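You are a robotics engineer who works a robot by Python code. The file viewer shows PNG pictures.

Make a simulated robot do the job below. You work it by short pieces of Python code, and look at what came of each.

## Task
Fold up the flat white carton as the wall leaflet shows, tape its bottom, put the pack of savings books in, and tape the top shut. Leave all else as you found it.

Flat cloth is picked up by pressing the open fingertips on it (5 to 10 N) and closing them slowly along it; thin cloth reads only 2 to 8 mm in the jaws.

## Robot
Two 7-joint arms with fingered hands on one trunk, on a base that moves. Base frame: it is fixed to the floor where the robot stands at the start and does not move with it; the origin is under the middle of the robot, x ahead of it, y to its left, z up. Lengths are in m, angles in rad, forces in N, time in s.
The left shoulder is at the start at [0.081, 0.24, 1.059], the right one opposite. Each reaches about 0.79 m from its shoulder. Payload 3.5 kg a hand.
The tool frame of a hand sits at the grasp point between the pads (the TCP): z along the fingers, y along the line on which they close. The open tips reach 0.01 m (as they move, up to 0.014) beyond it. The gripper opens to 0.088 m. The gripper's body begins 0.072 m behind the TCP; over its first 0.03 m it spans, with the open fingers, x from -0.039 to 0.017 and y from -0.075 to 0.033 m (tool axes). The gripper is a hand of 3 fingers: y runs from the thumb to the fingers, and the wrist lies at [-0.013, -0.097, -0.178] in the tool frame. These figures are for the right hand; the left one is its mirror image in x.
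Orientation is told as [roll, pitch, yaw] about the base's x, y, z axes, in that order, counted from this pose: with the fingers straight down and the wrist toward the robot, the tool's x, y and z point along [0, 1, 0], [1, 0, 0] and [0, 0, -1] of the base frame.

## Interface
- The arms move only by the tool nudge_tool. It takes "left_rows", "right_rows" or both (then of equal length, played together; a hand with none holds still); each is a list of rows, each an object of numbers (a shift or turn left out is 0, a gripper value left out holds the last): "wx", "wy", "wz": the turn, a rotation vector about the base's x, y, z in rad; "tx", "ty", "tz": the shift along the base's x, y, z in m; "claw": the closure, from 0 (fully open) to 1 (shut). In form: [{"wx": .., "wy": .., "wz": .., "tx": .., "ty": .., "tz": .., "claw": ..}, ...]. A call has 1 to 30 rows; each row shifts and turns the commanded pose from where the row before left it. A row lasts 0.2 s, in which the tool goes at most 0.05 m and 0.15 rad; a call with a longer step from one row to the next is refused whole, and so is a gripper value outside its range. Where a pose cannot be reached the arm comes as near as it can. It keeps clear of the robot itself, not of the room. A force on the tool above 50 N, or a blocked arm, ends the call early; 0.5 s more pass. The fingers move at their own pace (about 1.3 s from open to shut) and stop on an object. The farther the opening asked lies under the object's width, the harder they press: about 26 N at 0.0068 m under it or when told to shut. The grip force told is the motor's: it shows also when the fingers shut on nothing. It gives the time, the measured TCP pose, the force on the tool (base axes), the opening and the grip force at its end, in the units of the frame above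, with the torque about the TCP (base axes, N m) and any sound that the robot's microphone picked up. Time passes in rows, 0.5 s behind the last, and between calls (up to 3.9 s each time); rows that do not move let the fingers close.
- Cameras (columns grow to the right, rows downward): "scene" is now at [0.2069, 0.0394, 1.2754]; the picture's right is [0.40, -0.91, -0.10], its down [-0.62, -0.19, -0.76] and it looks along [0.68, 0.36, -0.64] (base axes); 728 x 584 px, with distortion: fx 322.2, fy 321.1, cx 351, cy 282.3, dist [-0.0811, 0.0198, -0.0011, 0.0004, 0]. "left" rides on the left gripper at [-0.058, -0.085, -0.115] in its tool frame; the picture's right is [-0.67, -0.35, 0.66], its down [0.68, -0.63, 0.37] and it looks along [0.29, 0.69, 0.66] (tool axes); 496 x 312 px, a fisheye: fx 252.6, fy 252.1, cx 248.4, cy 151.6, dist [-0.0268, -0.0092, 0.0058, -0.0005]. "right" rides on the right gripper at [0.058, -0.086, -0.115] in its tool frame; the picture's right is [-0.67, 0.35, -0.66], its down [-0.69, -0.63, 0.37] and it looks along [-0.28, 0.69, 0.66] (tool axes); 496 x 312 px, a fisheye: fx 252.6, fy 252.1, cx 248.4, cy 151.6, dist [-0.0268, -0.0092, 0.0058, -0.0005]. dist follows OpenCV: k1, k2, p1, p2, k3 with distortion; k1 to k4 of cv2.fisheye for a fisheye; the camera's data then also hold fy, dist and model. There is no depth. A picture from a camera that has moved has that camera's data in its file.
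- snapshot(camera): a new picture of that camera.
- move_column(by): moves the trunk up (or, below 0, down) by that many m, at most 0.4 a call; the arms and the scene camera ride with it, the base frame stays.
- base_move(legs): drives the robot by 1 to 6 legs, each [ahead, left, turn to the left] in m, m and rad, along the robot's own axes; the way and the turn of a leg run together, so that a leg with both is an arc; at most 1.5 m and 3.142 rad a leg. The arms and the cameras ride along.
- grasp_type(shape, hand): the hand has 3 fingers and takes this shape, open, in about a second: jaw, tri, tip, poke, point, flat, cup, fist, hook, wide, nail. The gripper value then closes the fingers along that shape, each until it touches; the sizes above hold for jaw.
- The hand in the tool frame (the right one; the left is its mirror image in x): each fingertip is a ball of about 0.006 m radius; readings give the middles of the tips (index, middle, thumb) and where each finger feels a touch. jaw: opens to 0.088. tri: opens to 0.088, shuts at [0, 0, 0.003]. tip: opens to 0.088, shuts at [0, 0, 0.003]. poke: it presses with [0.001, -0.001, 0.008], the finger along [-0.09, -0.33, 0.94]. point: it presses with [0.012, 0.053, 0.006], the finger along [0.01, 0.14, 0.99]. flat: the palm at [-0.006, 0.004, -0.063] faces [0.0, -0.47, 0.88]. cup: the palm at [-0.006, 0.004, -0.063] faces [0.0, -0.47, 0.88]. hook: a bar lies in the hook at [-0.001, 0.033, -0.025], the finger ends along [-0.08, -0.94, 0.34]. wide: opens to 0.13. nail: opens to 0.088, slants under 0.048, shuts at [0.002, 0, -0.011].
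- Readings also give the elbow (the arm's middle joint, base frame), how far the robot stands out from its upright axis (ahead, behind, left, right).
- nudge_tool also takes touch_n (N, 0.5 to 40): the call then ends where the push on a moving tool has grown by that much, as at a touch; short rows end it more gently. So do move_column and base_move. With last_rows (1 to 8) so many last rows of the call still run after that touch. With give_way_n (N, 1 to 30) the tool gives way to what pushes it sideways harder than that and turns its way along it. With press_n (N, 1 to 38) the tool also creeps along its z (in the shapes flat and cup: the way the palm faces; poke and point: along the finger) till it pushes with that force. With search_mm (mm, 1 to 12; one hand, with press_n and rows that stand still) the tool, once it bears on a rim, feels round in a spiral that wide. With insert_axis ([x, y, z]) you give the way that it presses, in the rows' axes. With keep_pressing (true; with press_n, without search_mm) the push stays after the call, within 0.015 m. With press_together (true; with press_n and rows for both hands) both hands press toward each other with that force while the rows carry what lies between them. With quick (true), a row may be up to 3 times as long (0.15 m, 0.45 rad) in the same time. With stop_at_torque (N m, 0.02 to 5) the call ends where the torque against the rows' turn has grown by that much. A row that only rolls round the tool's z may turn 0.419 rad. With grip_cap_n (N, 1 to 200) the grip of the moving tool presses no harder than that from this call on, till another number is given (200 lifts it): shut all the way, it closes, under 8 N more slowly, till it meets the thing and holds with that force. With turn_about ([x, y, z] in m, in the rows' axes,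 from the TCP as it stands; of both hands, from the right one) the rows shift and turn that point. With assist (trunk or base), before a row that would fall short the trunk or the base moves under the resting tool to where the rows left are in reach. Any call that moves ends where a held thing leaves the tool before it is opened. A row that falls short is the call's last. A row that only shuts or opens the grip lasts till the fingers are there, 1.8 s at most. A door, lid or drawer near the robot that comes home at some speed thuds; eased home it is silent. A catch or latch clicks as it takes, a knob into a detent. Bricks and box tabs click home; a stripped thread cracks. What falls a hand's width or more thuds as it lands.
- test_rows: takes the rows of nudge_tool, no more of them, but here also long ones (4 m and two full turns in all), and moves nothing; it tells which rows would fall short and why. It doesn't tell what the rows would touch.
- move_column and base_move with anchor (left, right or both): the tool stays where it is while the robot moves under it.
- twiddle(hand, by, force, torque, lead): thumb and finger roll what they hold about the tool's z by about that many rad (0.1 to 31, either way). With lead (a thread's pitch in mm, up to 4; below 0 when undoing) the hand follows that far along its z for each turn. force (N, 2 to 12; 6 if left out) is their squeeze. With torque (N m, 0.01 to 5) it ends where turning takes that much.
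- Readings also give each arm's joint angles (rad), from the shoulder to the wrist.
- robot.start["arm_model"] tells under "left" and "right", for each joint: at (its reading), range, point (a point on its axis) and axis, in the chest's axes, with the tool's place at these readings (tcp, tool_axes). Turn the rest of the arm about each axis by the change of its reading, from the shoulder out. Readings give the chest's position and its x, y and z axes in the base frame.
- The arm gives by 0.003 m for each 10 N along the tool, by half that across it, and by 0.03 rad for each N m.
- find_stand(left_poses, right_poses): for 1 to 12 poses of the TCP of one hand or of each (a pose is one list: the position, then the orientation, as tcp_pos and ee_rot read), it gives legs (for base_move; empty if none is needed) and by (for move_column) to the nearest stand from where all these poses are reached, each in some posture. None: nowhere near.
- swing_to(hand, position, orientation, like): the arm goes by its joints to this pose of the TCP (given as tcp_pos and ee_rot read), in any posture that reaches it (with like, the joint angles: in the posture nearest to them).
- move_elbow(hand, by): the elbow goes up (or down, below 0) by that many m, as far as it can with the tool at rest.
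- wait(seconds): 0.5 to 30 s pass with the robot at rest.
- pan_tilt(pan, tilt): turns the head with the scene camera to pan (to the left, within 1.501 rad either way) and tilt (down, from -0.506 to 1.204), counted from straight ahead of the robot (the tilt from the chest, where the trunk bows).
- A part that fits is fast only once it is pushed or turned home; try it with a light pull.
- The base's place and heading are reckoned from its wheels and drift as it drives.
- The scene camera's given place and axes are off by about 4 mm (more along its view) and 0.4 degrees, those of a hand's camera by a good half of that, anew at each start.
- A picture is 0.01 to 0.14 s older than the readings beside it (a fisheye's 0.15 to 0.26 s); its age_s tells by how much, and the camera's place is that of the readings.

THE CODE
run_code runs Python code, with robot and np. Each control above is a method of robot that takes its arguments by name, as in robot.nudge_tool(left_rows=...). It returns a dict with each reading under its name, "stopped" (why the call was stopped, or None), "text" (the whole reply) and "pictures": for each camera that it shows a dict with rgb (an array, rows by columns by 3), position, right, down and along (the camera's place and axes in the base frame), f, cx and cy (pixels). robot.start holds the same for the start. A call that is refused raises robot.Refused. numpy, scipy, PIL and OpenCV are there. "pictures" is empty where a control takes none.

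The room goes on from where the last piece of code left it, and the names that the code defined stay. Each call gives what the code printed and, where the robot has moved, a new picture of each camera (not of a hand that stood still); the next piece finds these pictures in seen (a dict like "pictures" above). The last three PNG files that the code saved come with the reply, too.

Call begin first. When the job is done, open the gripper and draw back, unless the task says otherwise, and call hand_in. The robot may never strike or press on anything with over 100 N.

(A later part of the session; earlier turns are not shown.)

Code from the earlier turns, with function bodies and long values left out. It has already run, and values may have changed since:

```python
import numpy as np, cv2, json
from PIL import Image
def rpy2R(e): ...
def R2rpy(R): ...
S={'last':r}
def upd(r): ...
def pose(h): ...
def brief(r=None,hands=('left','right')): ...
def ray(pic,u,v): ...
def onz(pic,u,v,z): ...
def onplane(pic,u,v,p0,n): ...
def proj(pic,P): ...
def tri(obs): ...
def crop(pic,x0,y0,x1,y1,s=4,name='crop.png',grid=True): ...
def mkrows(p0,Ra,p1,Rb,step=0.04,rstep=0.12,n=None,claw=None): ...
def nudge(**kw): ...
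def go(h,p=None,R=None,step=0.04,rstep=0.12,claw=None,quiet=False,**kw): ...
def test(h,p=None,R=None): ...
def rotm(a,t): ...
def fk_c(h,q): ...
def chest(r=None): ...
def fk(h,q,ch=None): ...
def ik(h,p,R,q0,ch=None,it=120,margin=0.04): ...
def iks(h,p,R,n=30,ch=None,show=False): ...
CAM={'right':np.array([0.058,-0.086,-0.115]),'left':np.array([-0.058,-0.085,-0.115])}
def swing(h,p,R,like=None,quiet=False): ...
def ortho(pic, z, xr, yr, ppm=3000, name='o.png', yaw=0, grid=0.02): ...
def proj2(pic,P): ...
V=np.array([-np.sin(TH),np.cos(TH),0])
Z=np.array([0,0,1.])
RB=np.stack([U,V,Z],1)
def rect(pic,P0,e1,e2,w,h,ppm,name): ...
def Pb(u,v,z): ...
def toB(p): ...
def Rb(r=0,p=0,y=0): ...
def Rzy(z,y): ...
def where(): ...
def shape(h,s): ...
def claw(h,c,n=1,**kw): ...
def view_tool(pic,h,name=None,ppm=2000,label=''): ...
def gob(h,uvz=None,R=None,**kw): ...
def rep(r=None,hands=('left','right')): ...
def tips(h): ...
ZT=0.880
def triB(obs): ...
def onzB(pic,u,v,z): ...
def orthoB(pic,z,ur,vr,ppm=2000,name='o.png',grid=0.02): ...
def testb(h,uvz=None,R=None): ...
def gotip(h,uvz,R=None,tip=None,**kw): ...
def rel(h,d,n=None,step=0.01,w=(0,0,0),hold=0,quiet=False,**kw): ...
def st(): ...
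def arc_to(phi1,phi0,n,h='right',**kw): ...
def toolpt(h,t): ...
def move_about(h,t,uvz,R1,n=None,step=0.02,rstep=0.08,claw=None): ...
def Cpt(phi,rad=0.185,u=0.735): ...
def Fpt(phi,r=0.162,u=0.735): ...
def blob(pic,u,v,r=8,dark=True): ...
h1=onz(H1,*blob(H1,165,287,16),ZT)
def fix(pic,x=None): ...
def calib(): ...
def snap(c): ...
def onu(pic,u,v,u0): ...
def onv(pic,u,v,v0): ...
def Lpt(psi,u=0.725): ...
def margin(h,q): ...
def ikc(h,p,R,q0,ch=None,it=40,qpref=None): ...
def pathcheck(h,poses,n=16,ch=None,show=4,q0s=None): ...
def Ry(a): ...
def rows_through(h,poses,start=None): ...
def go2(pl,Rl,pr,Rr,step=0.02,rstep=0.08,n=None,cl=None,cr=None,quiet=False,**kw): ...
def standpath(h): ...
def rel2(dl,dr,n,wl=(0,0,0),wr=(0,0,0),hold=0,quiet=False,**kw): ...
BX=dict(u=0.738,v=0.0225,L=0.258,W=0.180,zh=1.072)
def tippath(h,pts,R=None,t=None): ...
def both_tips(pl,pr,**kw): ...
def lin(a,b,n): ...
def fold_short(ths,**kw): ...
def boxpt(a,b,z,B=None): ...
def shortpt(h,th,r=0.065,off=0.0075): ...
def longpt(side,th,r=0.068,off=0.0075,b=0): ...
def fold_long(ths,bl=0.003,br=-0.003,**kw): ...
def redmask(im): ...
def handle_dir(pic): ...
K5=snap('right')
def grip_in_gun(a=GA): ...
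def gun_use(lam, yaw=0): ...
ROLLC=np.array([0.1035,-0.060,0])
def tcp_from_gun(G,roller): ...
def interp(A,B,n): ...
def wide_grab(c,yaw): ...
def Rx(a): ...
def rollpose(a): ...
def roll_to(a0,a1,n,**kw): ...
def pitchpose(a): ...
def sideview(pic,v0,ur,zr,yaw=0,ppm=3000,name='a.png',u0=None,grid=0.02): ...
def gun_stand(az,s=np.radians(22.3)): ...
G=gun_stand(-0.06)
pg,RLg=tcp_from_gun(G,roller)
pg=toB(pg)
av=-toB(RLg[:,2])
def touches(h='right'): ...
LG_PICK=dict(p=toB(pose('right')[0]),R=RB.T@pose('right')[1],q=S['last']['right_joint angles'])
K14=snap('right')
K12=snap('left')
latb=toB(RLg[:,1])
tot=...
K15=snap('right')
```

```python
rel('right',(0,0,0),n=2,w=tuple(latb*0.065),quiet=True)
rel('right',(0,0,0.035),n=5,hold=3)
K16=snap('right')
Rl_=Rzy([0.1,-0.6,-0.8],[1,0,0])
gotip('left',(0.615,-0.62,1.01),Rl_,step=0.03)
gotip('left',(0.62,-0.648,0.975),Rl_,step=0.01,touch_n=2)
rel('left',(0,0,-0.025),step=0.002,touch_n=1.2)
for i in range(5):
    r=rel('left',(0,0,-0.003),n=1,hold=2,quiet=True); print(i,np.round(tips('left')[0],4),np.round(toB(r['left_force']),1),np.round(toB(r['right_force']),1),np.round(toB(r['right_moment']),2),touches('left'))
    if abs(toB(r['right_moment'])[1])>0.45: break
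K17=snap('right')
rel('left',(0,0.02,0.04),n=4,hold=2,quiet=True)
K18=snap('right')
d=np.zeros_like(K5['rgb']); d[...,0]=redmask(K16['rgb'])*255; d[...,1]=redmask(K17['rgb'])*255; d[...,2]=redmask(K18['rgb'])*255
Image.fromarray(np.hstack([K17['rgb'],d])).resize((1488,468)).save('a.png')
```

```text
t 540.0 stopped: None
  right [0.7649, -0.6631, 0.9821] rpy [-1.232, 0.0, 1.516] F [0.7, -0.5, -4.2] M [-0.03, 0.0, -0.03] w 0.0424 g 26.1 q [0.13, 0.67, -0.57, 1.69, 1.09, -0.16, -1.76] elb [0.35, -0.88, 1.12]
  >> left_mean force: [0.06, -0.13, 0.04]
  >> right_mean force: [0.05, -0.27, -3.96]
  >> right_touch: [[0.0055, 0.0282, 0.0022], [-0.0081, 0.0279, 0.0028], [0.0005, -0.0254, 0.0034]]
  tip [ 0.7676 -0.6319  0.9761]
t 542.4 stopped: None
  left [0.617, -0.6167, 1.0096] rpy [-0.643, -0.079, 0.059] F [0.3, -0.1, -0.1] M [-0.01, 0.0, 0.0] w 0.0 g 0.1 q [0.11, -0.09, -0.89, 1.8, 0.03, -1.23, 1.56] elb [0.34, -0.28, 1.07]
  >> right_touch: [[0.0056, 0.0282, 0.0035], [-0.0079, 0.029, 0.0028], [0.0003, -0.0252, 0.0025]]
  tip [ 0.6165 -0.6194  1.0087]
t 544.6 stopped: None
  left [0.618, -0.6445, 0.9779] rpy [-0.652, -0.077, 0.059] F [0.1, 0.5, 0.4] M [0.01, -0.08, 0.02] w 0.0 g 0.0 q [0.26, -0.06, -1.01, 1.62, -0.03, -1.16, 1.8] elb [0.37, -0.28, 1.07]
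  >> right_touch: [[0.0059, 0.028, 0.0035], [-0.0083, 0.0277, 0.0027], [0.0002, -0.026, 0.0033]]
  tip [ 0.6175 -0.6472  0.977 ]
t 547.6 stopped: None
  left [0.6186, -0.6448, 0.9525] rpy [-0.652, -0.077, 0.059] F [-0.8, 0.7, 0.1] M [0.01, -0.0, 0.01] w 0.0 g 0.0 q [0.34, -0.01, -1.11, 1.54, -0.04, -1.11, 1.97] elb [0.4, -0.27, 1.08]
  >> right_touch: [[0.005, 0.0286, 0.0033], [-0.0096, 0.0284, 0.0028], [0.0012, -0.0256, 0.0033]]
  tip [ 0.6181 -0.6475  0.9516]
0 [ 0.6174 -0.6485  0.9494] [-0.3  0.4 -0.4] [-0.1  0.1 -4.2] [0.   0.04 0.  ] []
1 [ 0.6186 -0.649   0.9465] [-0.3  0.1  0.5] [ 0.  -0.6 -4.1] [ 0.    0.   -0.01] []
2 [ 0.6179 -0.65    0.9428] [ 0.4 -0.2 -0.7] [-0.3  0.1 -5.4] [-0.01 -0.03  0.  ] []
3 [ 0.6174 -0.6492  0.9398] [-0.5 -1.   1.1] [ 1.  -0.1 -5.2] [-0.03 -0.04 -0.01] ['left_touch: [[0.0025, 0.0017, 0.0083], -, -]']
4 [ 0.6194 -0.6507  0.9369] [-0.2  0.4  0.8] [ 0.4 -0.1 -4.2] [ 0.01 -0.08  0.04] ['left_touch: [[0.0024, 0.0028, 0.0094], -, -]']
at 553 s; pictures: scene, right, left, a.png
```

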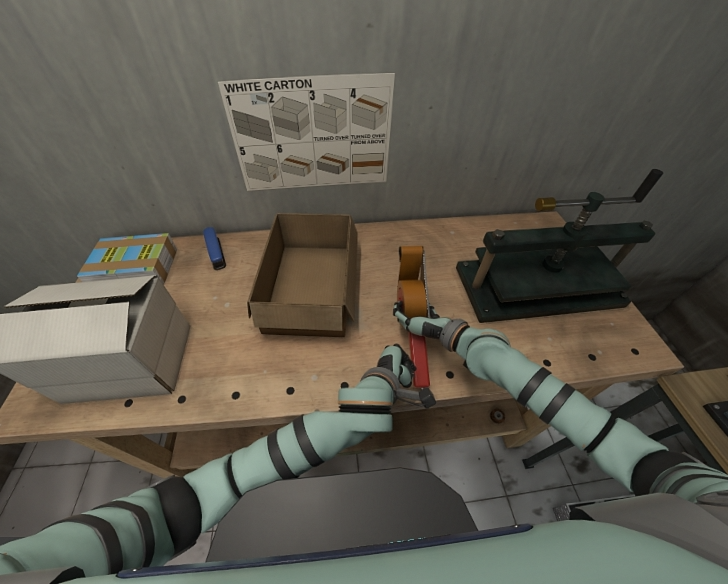

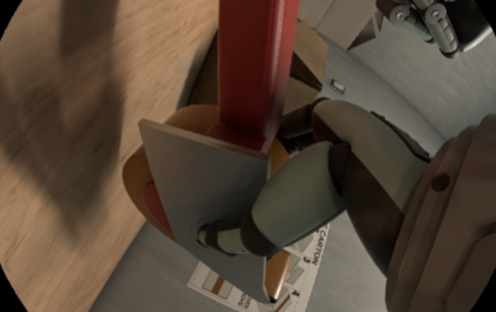

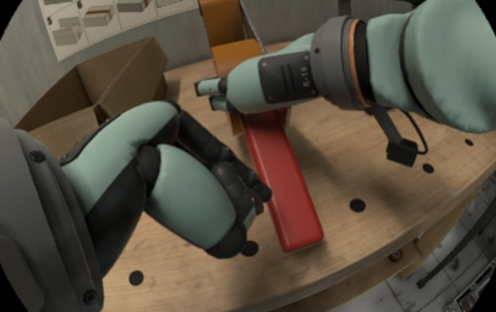

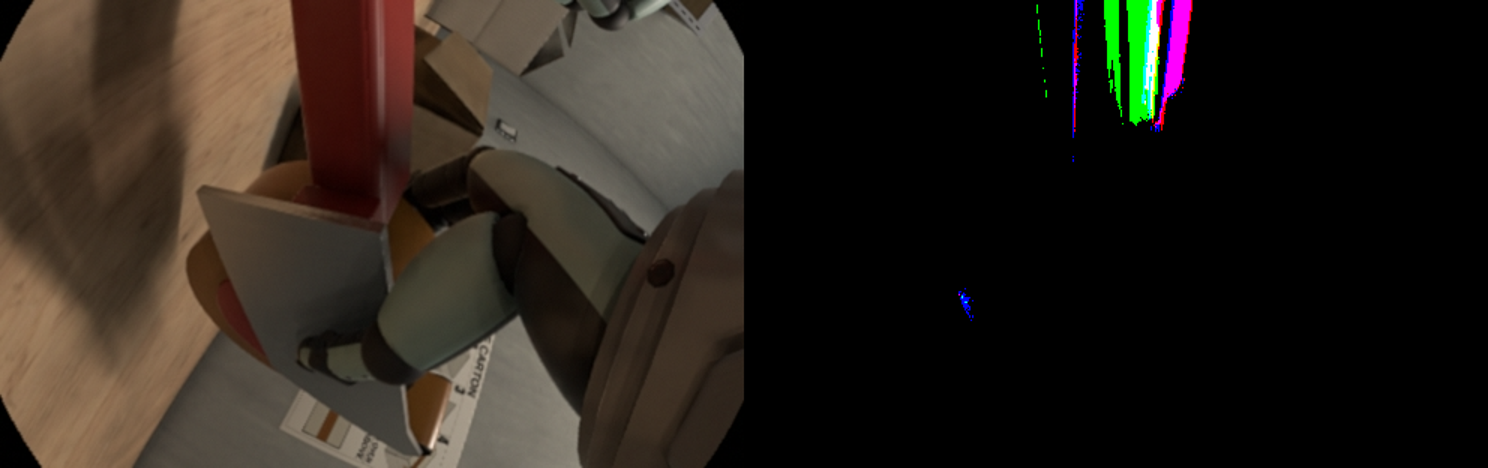

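```python
gob('left',(0.60,-0.45,1.06),Rb(-0.4,0,-0.3))
gob('left',(0.66,-0.22,1.22),Rb(0,-0.2,-0.2))
# in-hand gun pose from the pick
Gt=LG_PICK['R'].T@G; rollert=LG_PICK['R'].T@(np.array([0.868,-0.668,1.028])-LG_PICK['p']); print(np.round(Gt,3),rollert)
def tool_for(lam,rollerpos,yaw=0):
    R=gun_use(np.radians(lam),yaw)@Gt.T; return Pb(*(np.array(rollerpos)-R@rollert)), RB@R
rel('right',(-0.02,0,0.17),step=0.025,quiet=True)
A_=pose('right'); B_=tool_for(20,(0.70,-0.52,1.10))
path=interp(A_,B_,24); print(robot.test_rows(right_rows=rows_through('right',path))['text'])
for p,R in path[::3]:
    print(np.round(toB(p+R@rollert),3),np.round(toB(p+R@(rollert+Gt@np.array([0.285,-0.031,0]))),3))
```

```text
t 554.6 stopped: None
  left [0.6006, -0.4474, 1.0569] rpy [-0.401, -0.005, -0.3] F [0.1, 0.2, -0.5] M [-0.03, -0.02, 0.01] w 0.0 g 0.0 q [0.44, 0.63, -0.88, 2.29, 0.87, -1.51, 1.57] elb [0.44, -0.08, 1.14]
  >> right_touch: [[0.0049, 0.0276, 0.0031], [-0.0087, 0.0282, 0.0031], [-0.0009, -0.0254, 0.0036]]
t 557.3 stopped: None
  left [0.6595, -0.2207, 1.2204] rpy [0.001, -0.196, -0.201] F [0.3, -0.1, 0.0] M [-0.01, -0.01, -0.01] w 0.0 g 0.1 q [0.45, 1.39, -0.3, 2.49, 1.35, -1.48, 1.4] elb [0.39, 0.06, 1.32]
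  >> right_touch: [[0.0057, 0.0286, 0.003], [-0.0081, 0.0276, 0.0033], [-0.0001, -0.0257, 0.0029]]
[[ 0.675 -0.738 -0.   ]
 [-0.001 -0.002  1.   ]
 [-0.738 -0.675 -0.002]] [-0.11221342  0.00130208  0.06744232]
every row is in reach
right fingertips at the last pose, as now bent (base frame): [[0.787, -0.43, 1.236], [0.788, -0.437, 1.224], [0.728, -0.44, 1.232]]
[ 0.85  -0.671  1.229] [ 0.592 -0.64   1.108]
[ 0.855 -0.678  1.21 ] [ 0.583 -0.603  1.157]
[ 0.851 -0.678  1.184] [ 0.584 -0.576  1.209]
[ 0.838 -0.67   1.157] [ 0.595 -0.558  1.26 ]
[ 0.817 -0.653  1.131] [ 0.613 -0.551  1.305]
[ 0.789 -0.626  1.11 ] [ 0.636 -0.554  1.341]
[ 0.756 -0.591  1.097] [ 0.661 -0.563  1.366]
[ 0.722 -0.55   1.095] [ 0.686 -0.578  1.378]
at 560 s; pictures: scene, right, left
```

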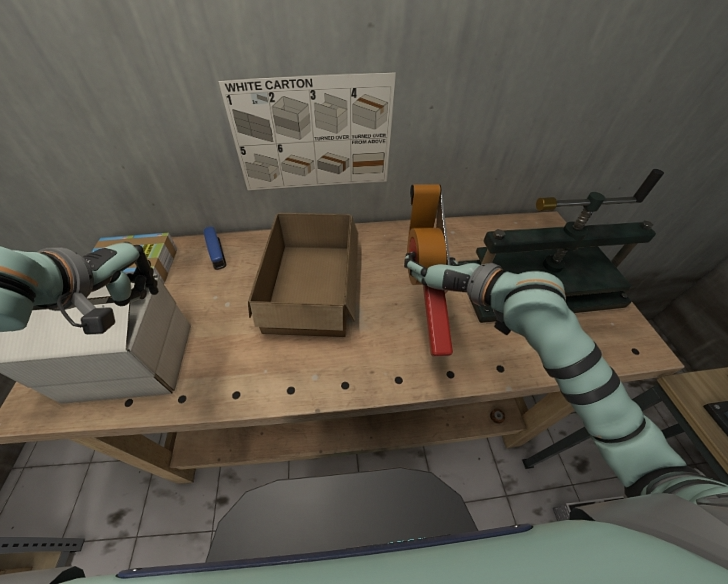

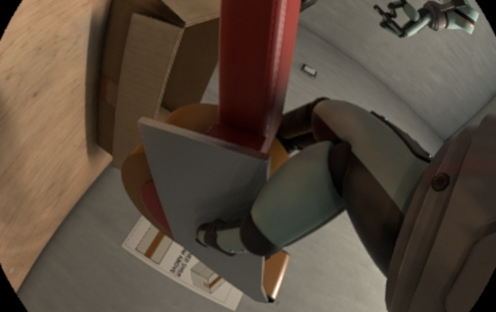

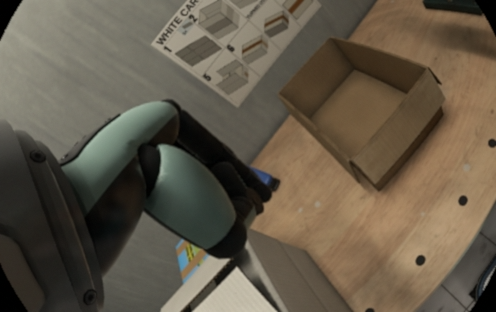

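```python
r=nudge(right_rows=rows_through('right',path)); rep(r,('right',))
K19=snap('scene'); K20=snap('right')
def frontview(pic,u0,vr,zr,ppm=2500,name='a.png',grid=0.02,marks=()):
    im=rect(pic,Pb(u0,vr[1],zr[1]),-V,-Z,vr[1]-vr[0],zr[1]-zr[0],ppm,None).copy()
    for x in np.arange(np.ceil(vr[0]/grid)*grid,vr[1],grid):
        c=int((vr[1]-x)*ppm); cv2.putText(im,'%.2f'%x,(c-18,14),0,0.4,(255,255,0),1)
        for z in np.arange(np.ceil(zr[0]/grid)*grid,zr[1],grid): cv2.circle(im,(c,int((zr[1]-z)*ppm)),1,(0,255,255),-1)
    for z in np.arange(np.ceil(zr[0]/grid)*grid,zr[1],grid): cv2.putText(im,'%.2f'%z,(2,int((zr[1]-z)*ppm)+4),0,0.4,(255,255,0),1)
    for (v,z,rad) in marks: cv2.circle(im,(int((vr[1]-v)*ppm),int((zr[1]-z)*ppm)),max(2,int(rad*ppm)),(0,255,0),1)
    if name: Image.fromarray(im).save(name)
    return im
def rollerpos(): return toolpt('right',rollert)
def gunpt(g): return toolpt('right',rollert+Gt@np.array(g))
rp=rollerpos(); print(rp)
frontview(K19,rp[0]-0.026,(-0.68,-0.42),(1.06,1.40),marks=[(rp[1],rp[2],0.012),tuple(gunpt(ROLLC)[1:])+(0.053,)])
```

```text
t 565.6 stopped: None
  right [0.7005, -0.5274, 1.2313] rpy [1.088, 0.004, 0.006] F [-1.0, 0.2, -4.0] M [-0.06, -0.01, -0.03] w 0.0419 g 25.8 q [0.36, 0.23, -0.08, 2.21, 1.31, -1.62, 1.51] elb [0.42, -0.77, 1.09]
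  >> right_touch: [[0.0057, 0.0281, 0.0028], [-0.0084, 0.0278, 0.0026], [-0.0008, -0.0257, 0.0029]]
[ 0.70124061 -0.51970937  1.10059778]
at 566 s; pictures: scene, right, a.png
```

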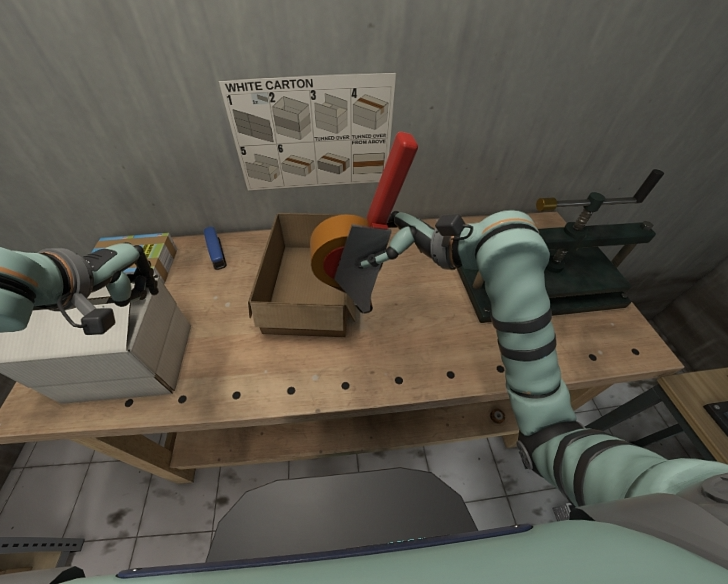

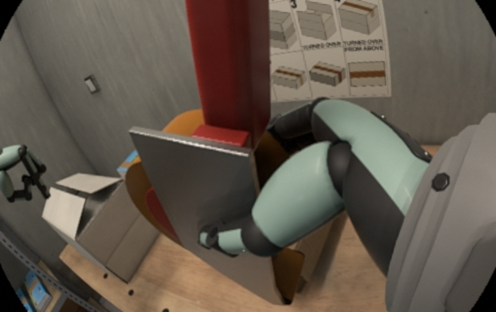

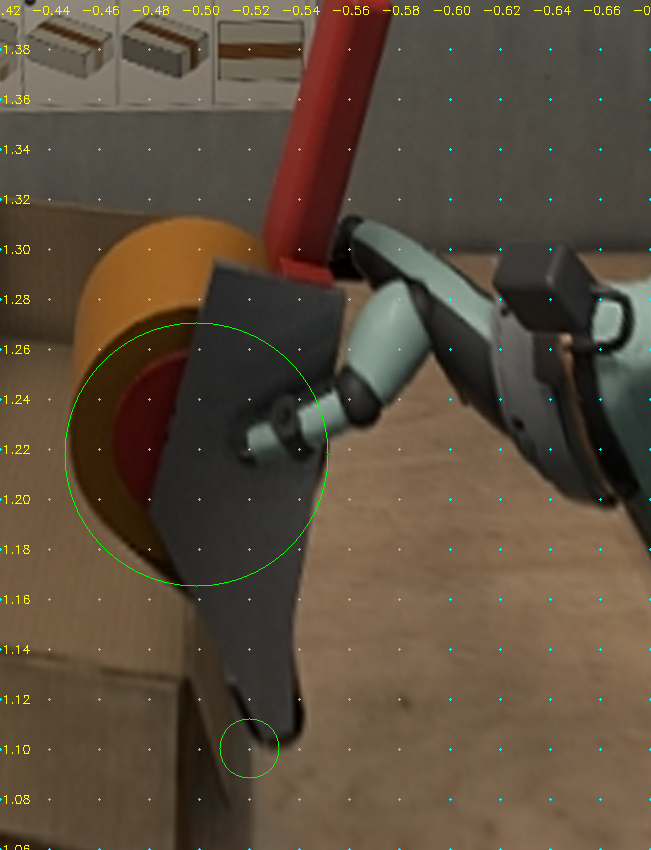

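```python
p,R=tool_for(25,(0.71,-0.62,1.16)); go('right',p,R,quiet=True); rep(hands=('right',))
gob('left',(0.66,-0.25,1.20),Rb(0,-0.3,-0.3))
r=upd(robot.base_move(legs=[[0,0.42,0]])); where()
upd(robot.pan_tilt(pan=0.1,tilt=0.9))
T9=snap('scene'); print('hole',onzB(T9,*blob(T9,*proj(T9,h1)[0],9),ZT))
orthoB(T9,1.072,(0.6,0.88),(-0.18,0.22),2500,'a.png');
```

```text
t 567.6 stopped: None
  right [0.7056, -0.6382, 1.2885] rpy [1.178, -0.0, 0.002] F [1.0, 0.4, -4.1] M [-0.04, 0.0, 0.0] w 0.0419 g 25.8 q [0.38, 0.49, 0.21, 2.15, 1.74, -1.62, 1.48] elb [0.43, -0.85, 1.13]
  >> right_touch: [[0.0046, 0.0283, 0.0034], [-0.0093, 0.0279, 0.004], [-0.0013, -0.0267, 0.0026]]
t 568.8 stopped: None
  left [0.6624, -0.2508, 1.2018] rpy [-0.003, -0.3, -0.297] F [-0.5, -0.5, 0.1] M [-0.03, 0.0, -0.04] w 0.0 g 0.1 q [0.25, 0.65, 0.0, 2.51, 1.28, -1.95, 1.03] elb [0.39, -0.05, 1.13]
  >> right_touch: [[0.0053, 0.0278, 0.0034], [-0.0097, 0.0282, 0.003], [-0.0004, -0.0256, 0.0024]]
robot uv [ 0.272 -0.038] hd 0.004 trunk [-0.43, 0.025]
  left [0.6605, 0.183, 1.2002] rpy [-0.003, -0.3, -0.296] F [0.2, 0.1, 0.3] w 0.0 g 0.1 q [0.26, 0.65, 0.0, 2.51, 1.28, -1.95, 1.03] elb [0.39, 0.38, 1.13]
  right [0.705, -0.2058, 1.2885] rpy [1.176, -0.001, 0.002] F [-0.3, -0.7, -3.9] w 0.0417 g 26.3 q [0.39, 0.48, 0.22, 2.15, 1.74, -1.64, 1.49] elb [0.43, -0.41, 1.12]
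hole [ 0.6387 -0.2421  0.88  ]
at 573 s; pictures: scene, right, left, a.png
```

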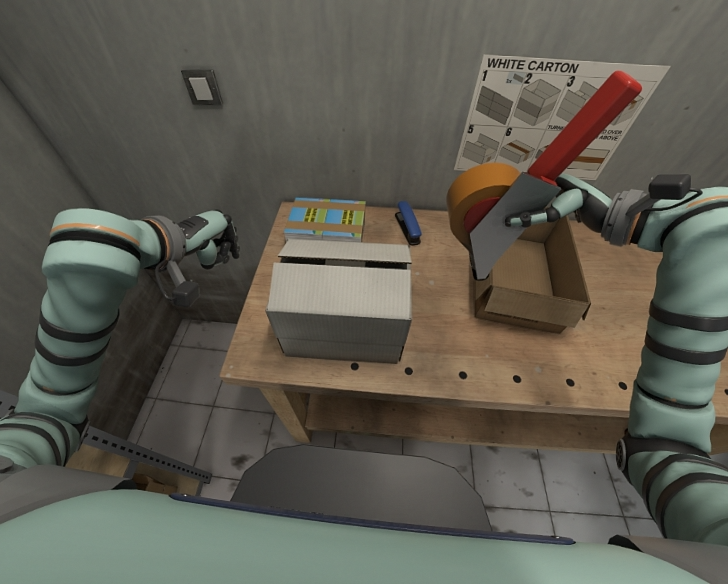

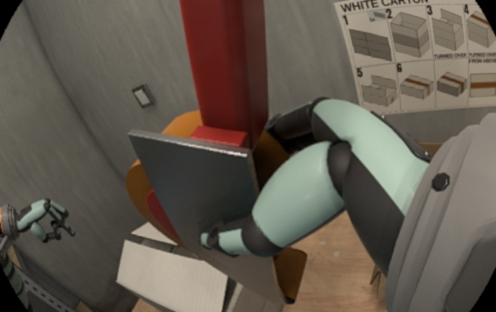

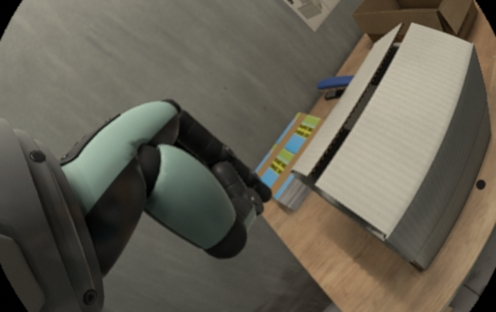

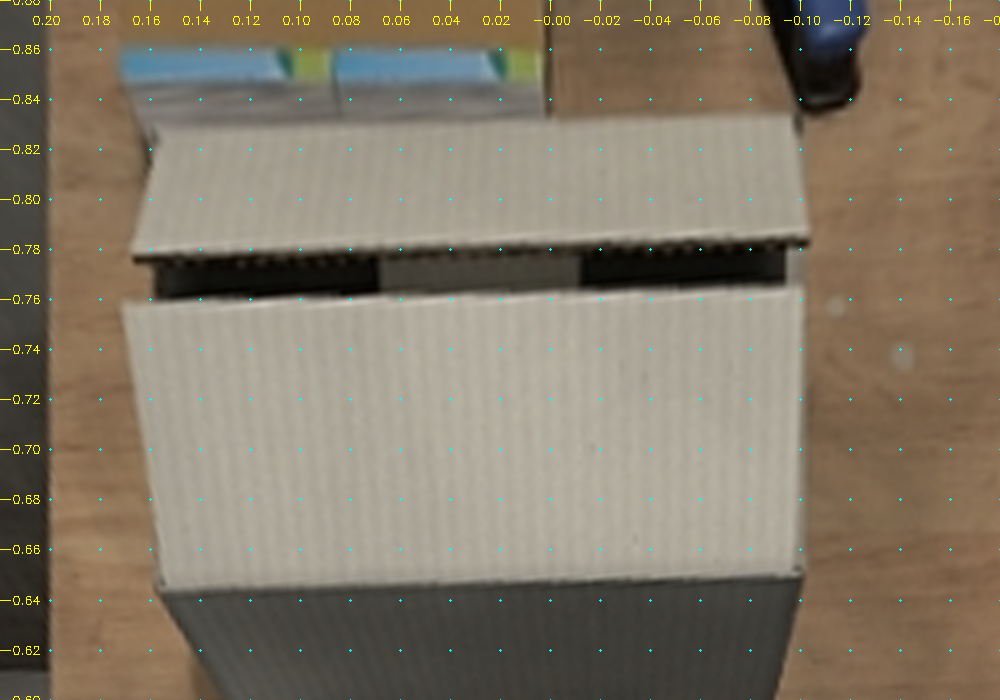

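```python
BX.update(u=0.7385,v=0.027,yaw=np.radians(1.2))
for s in ('flat','cup'):
    shape('left',s); upd(robot.wait(seconds=1.0)); print(s,S['last']['left_fingertips'])
ft=np.array(S['last']['left_fingertips'])
nP=np.array([0,-0.47,0.88]); nP/=np.linalg.norm(nP); fP=np.array([0,0.88,0.47]); fP/=np.linalg.norm(fP)
def flatR(yaw,pitch,roll):
    # palm down, fingers along +u, then roll about fingers, pitch down, yaw
    M=np.stack([np.cross(fP,nP),fP,nP],1); W=np.stack([np.cross([1,0,0],[0,0,-1]),[1,0,0],[0,0,-1]],1)
    return RB@rotm([0,0,1],yaw)@rotm([0,1,0],pitch)@rotm([1,0,0],roll)@W@M.T
for pit,ro in [(0.3,0),(0.2,-0.1),(0.15,-0.15),(0.1,-0.22),(0.05,-0.28)]:
    R=RB.T@flatR(-0.6,pit,ro); T=ft@R.T; o=T[2]
    print(pit,ro,'idx',np.round(T[0]-o,3),'mid',np.round(T[1]-o,3),'wrist',np.round(R@np.array([0.013,-0.097,-0.178])-o,3),'cam',np.round(R@CAM['left']-o,3),'palm',np.round(R@np.array([0.006,0.004,-0.063])-o,3))
```

```text
flat [[-0.0101, 0.0811, -0.0208], [0.009, 0.0892, -0.0166], [-0.0338, 0.0467, -0.039]]
cup [[-0.0161, 0.0812, -0.0214], [0.0078, 0.0899, -0.0165], [-0.0446, 0.0338, -0.0294]]
0.3 0 idx [ 0.056 -0.004  0.001] mid [ 0.077  0.011 -0.002] wrist [-0.097  0.136  0.121] cam [-0.117  0.064  0.062] palm [-0.001  0.062  0.027]
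0.2 -0.1 idx [ 0.056 -0.002  0.003] mid [ 0.077  0.012 -0.001] wrist [-0.103  0.149  0.099] cam [-0.12   0.069  0.049] palm [-0.003  0.065  0.019]
0.15 -0.15 idx [ 0.056 -0.001  0.004] mid [ 0.077  0.013 -0.001] wrist [-0.106  0.154  0.087] cam [-0.122  0.071  0.043] palm [-0.004  0.066  0.014]
0.1 -0.22 idx [ 0.056 -0.     0.004] mid [ 0.077  0.014 -0.002] wrist [-0.107  0.16   0.073] cam [-0.122  0.073  0.036] palm [-0.004  0.067  0.008]
0.05 -0.28 idx [0.056 0.    0.005] mid [ 0.077  0.014 -0.003] wrist [-0.109  0.165  0.06 ] cam [-0.123  0.075  0.03 ] palm [-0.005  0.067  0.003]
at 577 s; pictures: scene, left
```

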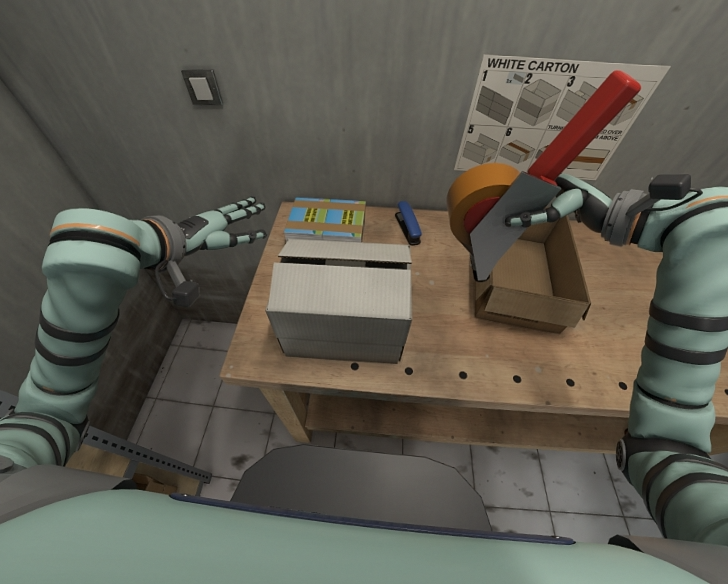

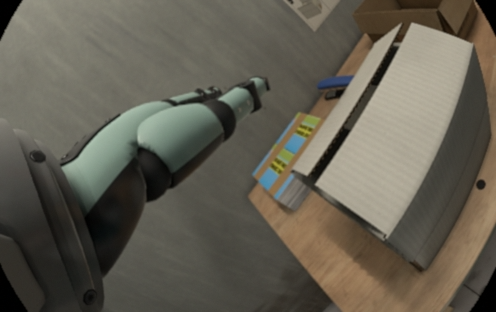

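```python
RF=flatR(-0.25,0.12,-0.19); th_=ft[2]
print('rel',np.round((ft-ft[2])@(RB.T@RF).T,3))
tgt=boxpt(-0.028,-0.088,1.16)
rows=move_about('left',th_,tgt,RF,step=0.04,rstep=0.12); print(robot.test_rows(left_rows=rows+[{'tz':-0.04}]*2)['text'])
nudge(left_rows=rows); rep(hands=('left',))
nudge(left_rows=move_about('left',th_,boxpt(-0.028,-0.088,1.125),RF,step=0.01),touch_n=3); rep(hands=('left',)); print(tips('left'))
```

```text
rel [[ 0.053  0.018  0.004]
 [ 0.067  0.039 -0.002]
 [ 0.     0.     0.   ]]
every row is in reach
left fingertips at the last pose, as now bent (base frame): [[0.766, 0.05, 1.084], [0.778, 0.072, 1.079], [0.716, 0.025, 1.08]]
t 579.2 stopped: None
  left [0.7012, -0.019, 1.1116] rpy [-0.197, -0.359, -0.16] F [0.3, -0.0, -0.2] M [0.04, -0.01, -0.02] w 0.06 g 0.2 q [0.34, 0.22, -0.62, 2.16, 0.42, -1.61, 1.19] elb [0.41, 0.24, 1.08]
  >> right_touch: [[0.0046, 0.0279, 0.0034], [-0.0099, 0.0281, 0.0031], [-0.0007, -0.0268, 0.0025]]
t 581.1 stopped: None
  left [0.701, -0.0223, 1.079] rpy [-0.205, -0.361, -0.149] F [-0.3, 0.3, -0.3] M [0.0, 0.01, 0.0] w 0.06 g 0.1 q [0.3, 0.26, -0.68, 2.1, 0.32, -1.47, 1.21] elb [0.4, 0.26, 1.08]
  >> right_touch: [[0.0062, 0.0272, 0.0026], [-0.0091, 0.0279, 0.0027], [-0.0032, -0.0258, 0.003]]
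[[ 0.76594229 -0.04356222  1.13034826]
 [ 0.78069204 -0.02312327  1.12438135]
 [ 0.71342602 -0.06224796  1.12636146]]
at 581 s; pictures: scene, left
```

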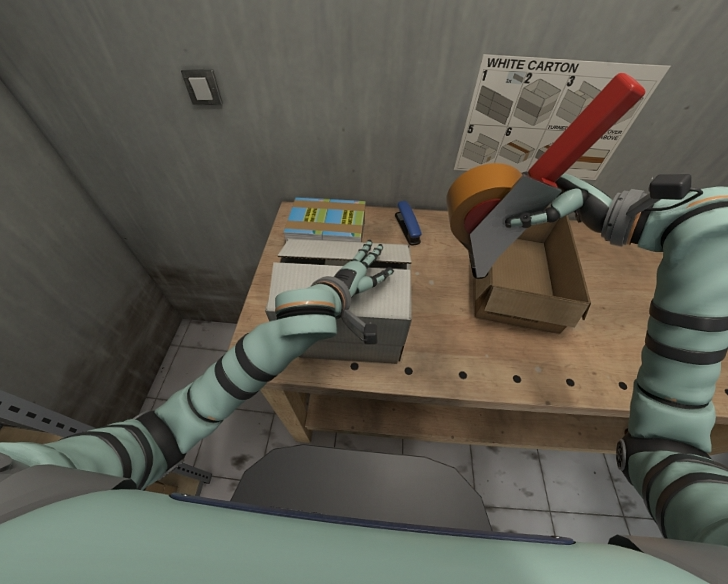

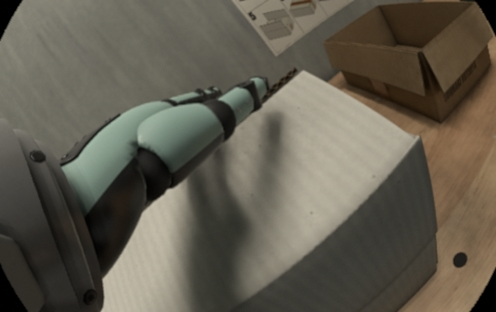

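```python
import inspect
r=robot.wait(seconds=0.5); upd(r); print(r['text'])
```

```text
t: 581.6
left_tcp_pos: [0.6985, 0.0617, 1.079]
left_ee_rot: [-0.205, -0.359, -0.029]
left_force: [0.0, -0.1, -0.6]
left_mean force: [-0.22, -0.18, -0.19]
left_moment: [-0.01, 0.0, -0.01]
left_width: 0.06
left_grip_force: 0.1
left_shape: cup
left_fingertips: [[-0.0161, 0.0812, -0.0214], [0.0078, 0.0899, -0.0165], [-0.0446, 0.0338, -0.0294]]
left_joint angles: [0.298, 0.257, -0.682, 2.105, 0.319, -1.475, 1.211]
left_elbow: [0.366, 0.3019, 1.079]
right_tcp_pos: [0.7258, -0.1224, 1.2885]
right_ee_rot: [1.178, 0.0, 0.122]
right_force: [-1.3, 0.3, -4.4]
right_mean force: [0.11, -0.11, -3.96]
right_moment: [-0.04, 0.02, 0.01]
right_width: 0.0413
right_grip_force: 25.8
right_shape: jaw
right_fingertips: [[0.006, 0.0301, 0.0023], [-0.0096, 0.0309, 0.0027], [-0.0024, -0.0301, 0.0031]]
right_touch: [[0.0057, 0.0273, 0.004], [-0.0093, 0.0279, 0.0032], [-0.0022, -0.0262, 0.0033]]
right_joint angles: [0.386, 0.48, 0.218, 2.154, 1.744, -1.637, 1.492]
right_elbow: [0.4735, -0.3591, 1.1224]
trunk travel left (down, up): [-0.43, 0.025]
robot x, y, heading: [0.2746, -0.0054, 0.124]
stands out: [0.514, 0.263, 0.361, 0.442]
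chest position: [0.2501, -0.0096, 1.3549]
chest axes: [[0.9927, 0.1202, -0.0041], [-0.1202, 0.9927, 0.0008], [0.0042, -0.0003, 1.0]]
head pan, tilt: [0.098, 0.901]
at 582 s; pictures: scene
```

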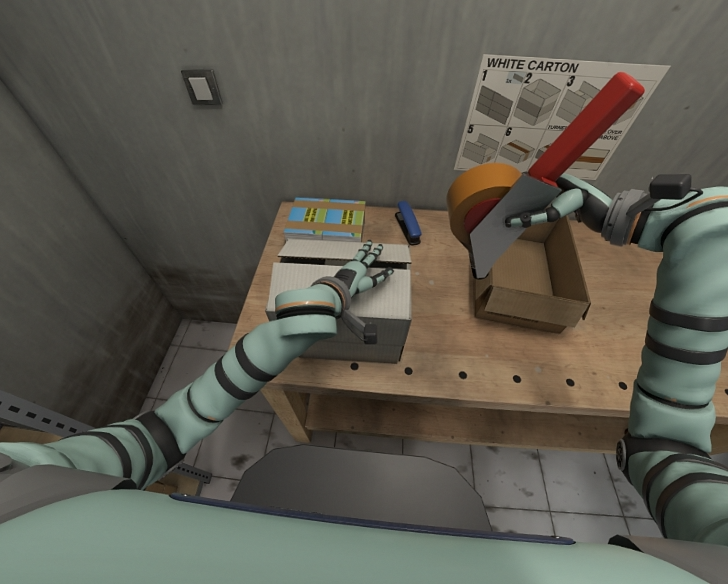

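```python
print(np.round(tips('left'),4))
r=rel('left',[0,0,-0.025],step=0.005,touch_n=12,hold=2)
print(np.round(tips('left'),4),touches('left'))
p=snap('scene'); crop(p,240,190,440,380,4,'a.png')
p=snap('left'); Image.fromarray(cv2.resize(p['rgb'],None,fx=2,fy=2,interpolation=cv2.INTER_CUBIC)).save('b.png')
```

```text
[[ 0.7659 -0.0437  1.1302]
 [ 0.7807 -0.0232  1.1242]
 [ 0.7134 -0.0623  1.1263]]
t 583.5 stopped: None
  left [0.7007, -0.0224, 1.056] rpy [-0.205, -0.362, -0.15] F [1.1, 1.0, 2.2] M [-0.04, -0.06, -0.02] w 0.06 g 0.0 q [0.27, 0.27, -0.71, 2.06, 0.25, -1.38, 1.21] elb [0.39, 0.26, 1.08]
  >> left_mean force: [0.11, -0.43, 1.56]
  >> left_touch: [-, [0.0092, 0.0621, -0.0312], [-0.0487, 0.0346, -0.0218]]
  >> right_mean force: [-0.21, 0.17, -4.57]
  >> right_touch: [[0.0069, 0.0268, 0.0033], [-0.0088, 0.0278, 0.0025], [-0.0007, -0.0263, 0.0033]]
  tip [ 0.7666 -0.0433  1.1111]
[[ 0.7666 -0.0433  1.1111]
 [ 0.7798 -0.0224  1.1033]
 [ 0.7127 -0.0634  1.1043]] ['left_touch: [-, [0.0092, 0.0621, -0.0312], [-0.0487, 0.0346, -0.0218]]']
at 583 s; pictures: scene, left, a.png, b.png
```

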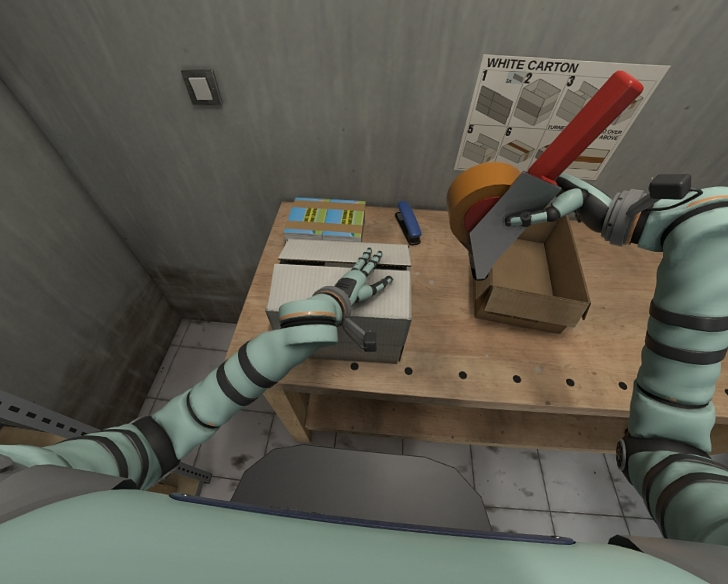

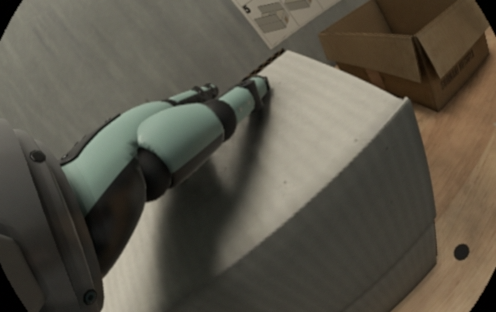

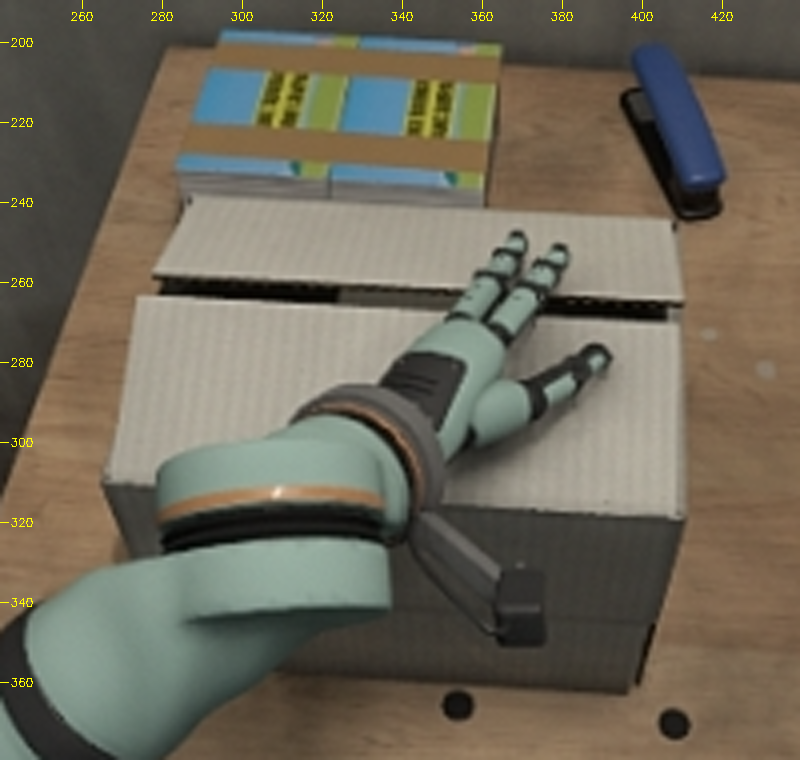

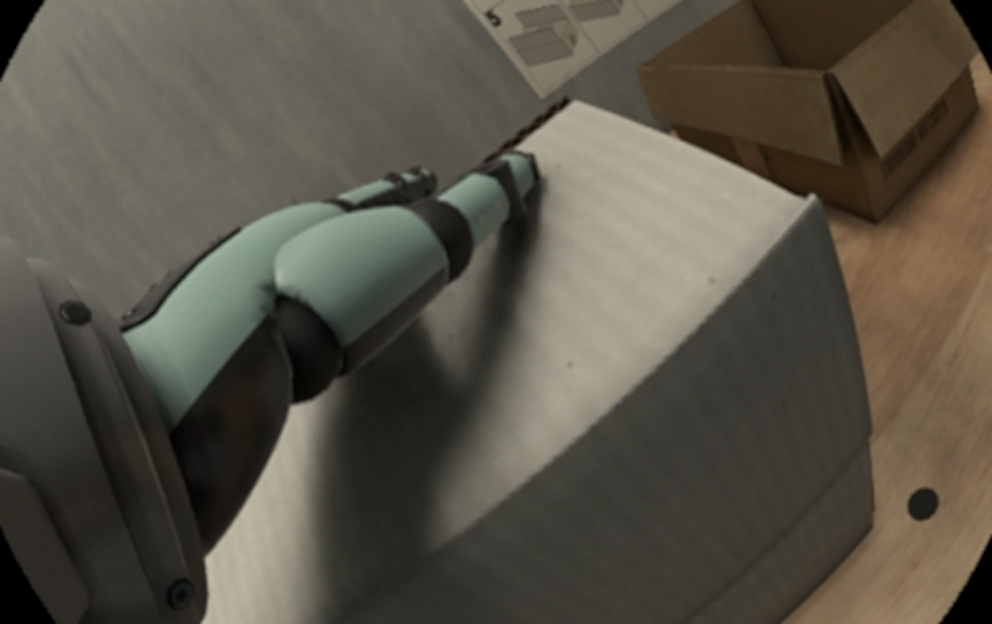

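```python
r=rel('left',[0,0,-0.02],step=0.004,touch_n=12,hold=2)
print(np.round(tips('left'),4),touches('left'))
r=rel('left',[0,0,-0.006],step=0.002,touch_n=8,hold=2)
print(np.round(tips('left'),4),touches('left'))
p=snap('scene'); crop(p,240,190,440,380,4,'a.png')
p=snap('left'); Image.fromarray(cv2.resize(p['rgb'],None,fx=2,fy=2,interpolation=cv2.INTER_CUBIC)).save('b.png')
```

```text
t 585.4 stopped: None
  left [0.7003, -0.0228, 1.0361] rpy [-0.21, -0.365, -0.148] F [0.5, 1.0, 4.9] M [-0.19, -0.16, 0.01] w 0.0577 g 0.1 q [0.26, 0.3, -0.74, 2.01, 0.2, -1.29, 1.23] elb [0.39, 0.27, 1.08]
  >> left_mean force: [0.05, 0.25, 4.49]
  >> left_touch: [[-0.0148, 0.0813, -0.0199], [0.0077, 0.0913, -0.0179], [-0.0481, 0.0338, -0.0218]]
  >> right_mean force: [0.07, 0.15, -3.93]
  >> right_touch: [[0.0037, 0.0282, 0.003], [-0.0097, 0.0277, 0.0024], [-0.0013, -0.0258, 0.0028]]
  tip [ 0.7661 -0.0433  1.0915]
[[ 0.7661 -0.0433  1.0915]
 [ 0.7805 -0.023   1.0878]
 [ 0.7123 -0.0635  1.0847]] ['left_touch: [[-0.0148, 0.0813, -0.0199], [0.0077, 0.0913, -0.0179], [-0.0481, 0.0338, -0.0218]]']
t 586.5 stopped: None
  left [0.7002, -0.0229, 1.0308] rpy [-0.211, -0.371, -0.145] F [1.2, 1.0, 7.2] M [-0.21, -0.26, 0.08] w 0.06 g 0.1 q [0.26, 0.3, -0.74, 2.0, 0.18, -1.27, 1.23] elb [0.39, 0.27, 1.08]
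  >> left_mean force: [0.53, 0.39, 7.53]
  >> left_touch: [-, [0.0097, 0.0891, -0.0156], [-0.0482, 0.0326, -0.0216]]
  >> right_mean force: [-0.1, -0.58, -4.12]
  >> right_touch: [[0.0032, 0.0281, 0.0035], [-0.0097, 0.0277, 0.0034], [-0.0015, -0.0261, 0.0027]]
  tip [ 0.765  -0.0434  1.0837]
[[ 0.765  -0.0434  1.0837]
 [ 0.7799 -0.0232  1.0788]
 [ 0.7136 -0.0634  1.0788]] ['left_touch: [-, [0.0097, 0.0891, -0.0156], [-0.0482, 0.0326, -0.0216]]']
at 587 s; pictures: scene, left, a.png, b.png
```

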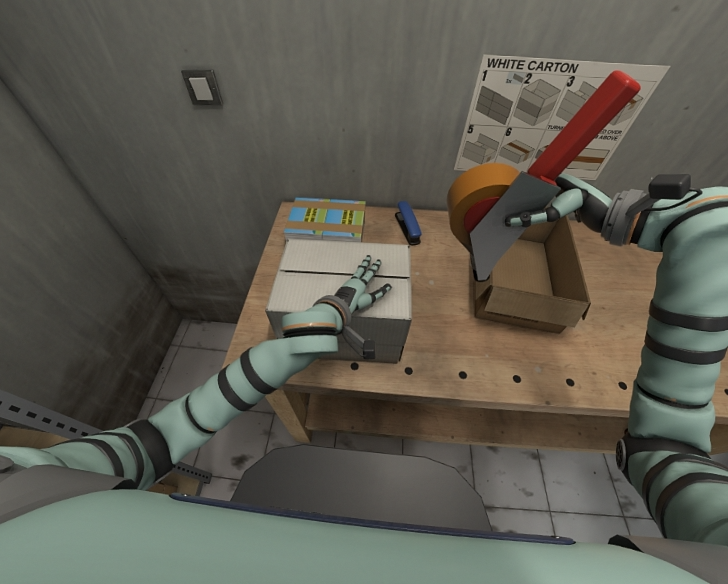

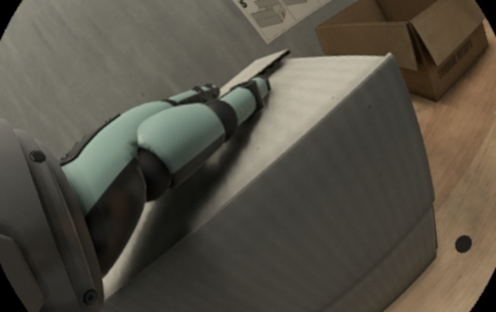

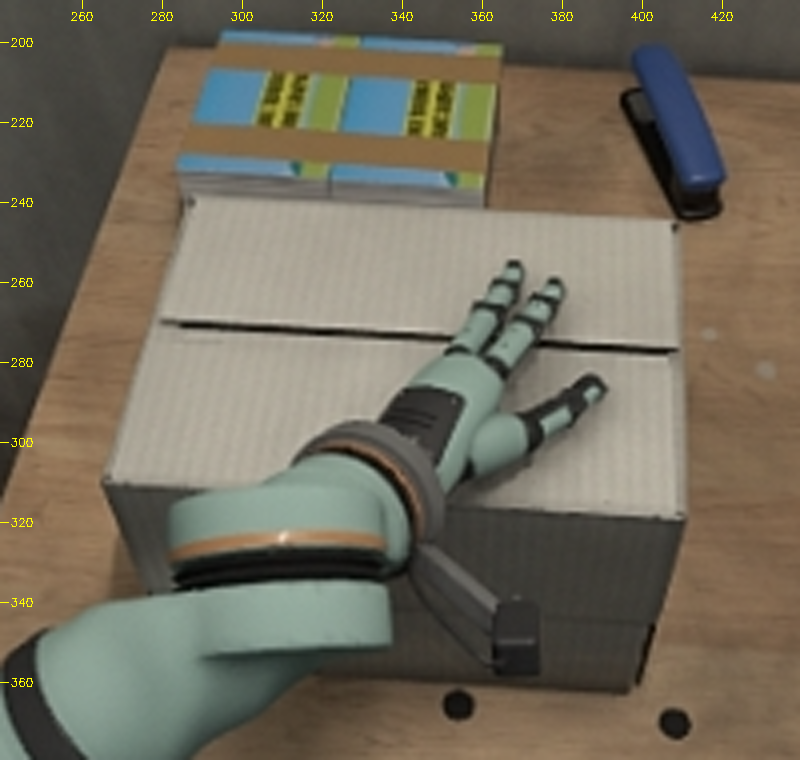

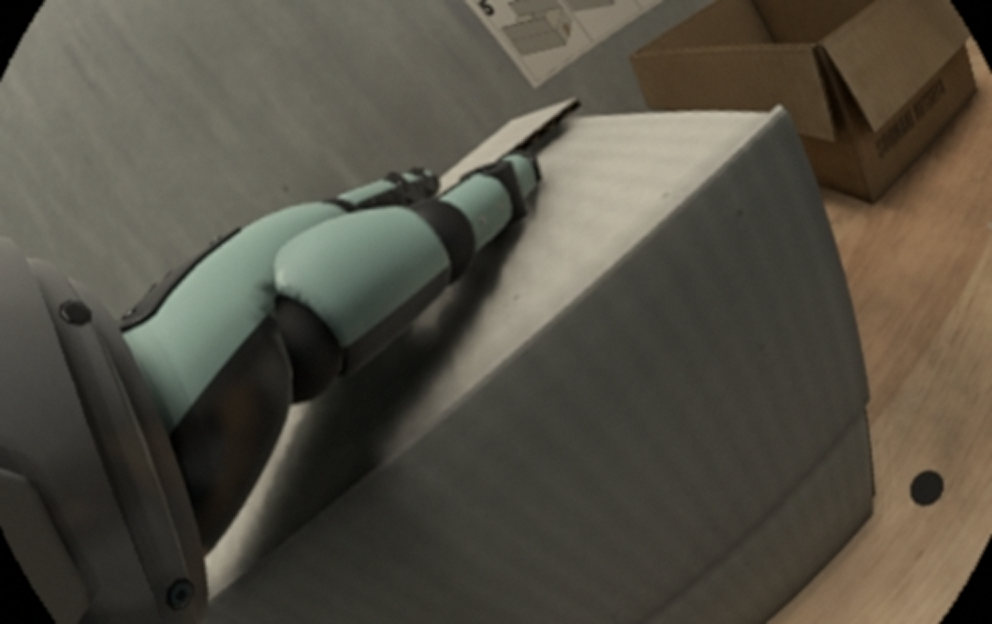

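```python
p0,R0=pose('left')
print(S['last']['left_fingertips'])
R1=rotm(RB@np.array([0,1,0]),0.06)@R0
c=toolpt('left',th_)
rows=move_about('left',th_,c+np.array([0,0,-0.0035]),R1,n=4)+[{'tx':0.}]*2
r=nudge(left_rows=rows,touch_n=10); rep(r,('left',))
print(np.round(tips('left'),4),touches('left'))
p=snap('scene'); crop(p,240,190,440,380,4,'a.png')
p=snap('left'); Image.fromarray(cv2.resize(p['rgb'],None,fx=2,fy=2,interpolation=cv2.INTER_CUBIC)).save('b.png')
```

```text
[[-0.0159, 0.0817, -0.0221], [0.0076, 0.0909, -0.0181], [-0.0452, 0.0352, -0.029]]
t 588.0 stopped: stopped in row 4 (left hand): the force on the tool changed by as much as was asked; the commanded pose now lies on the row's line, as far along as the tool got
  left [0.6888, -0.0172, 1.042] rpy [-0.116, -0.189, -0.15] F [1.2, -2.4, 8.2] M [-0.14, -0.44, -0.03] w 0.0575 g 0.0 q [0.32, 0.23, -0.7, 2.03, 0.44, -1.66, 1.26] elb [0.41, 0.25, 1.08]
  >> left_touch: [-, [0.0084, 0.092, -0.0185], [-0.0491, 0.0334, -0.0202]]
  >> right_touch: [[0.0053, 0.0283, 0.0031], [-0.0097, 0.028, 0.0027], [-0.0013, -0.0251, 0.0026]]
  >> stopped in row 4 (left hand): the force on the tool changed by as much as was asked; the commanded pose now lies on the row's line, as far along as the tool got
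[[ 0.7429 -0.0311  1.1108]
 [ 0.7599 -0.0112  1.1068]
 [ 0.6906 -0.0509  1.095 ]] ['left_touch: [-, [0.0084, 0.092, -0.0185], [-0.0491, 0.0334, -0.0202]]']
at 588 s; pictures: scene, left, a.png, b.png
```

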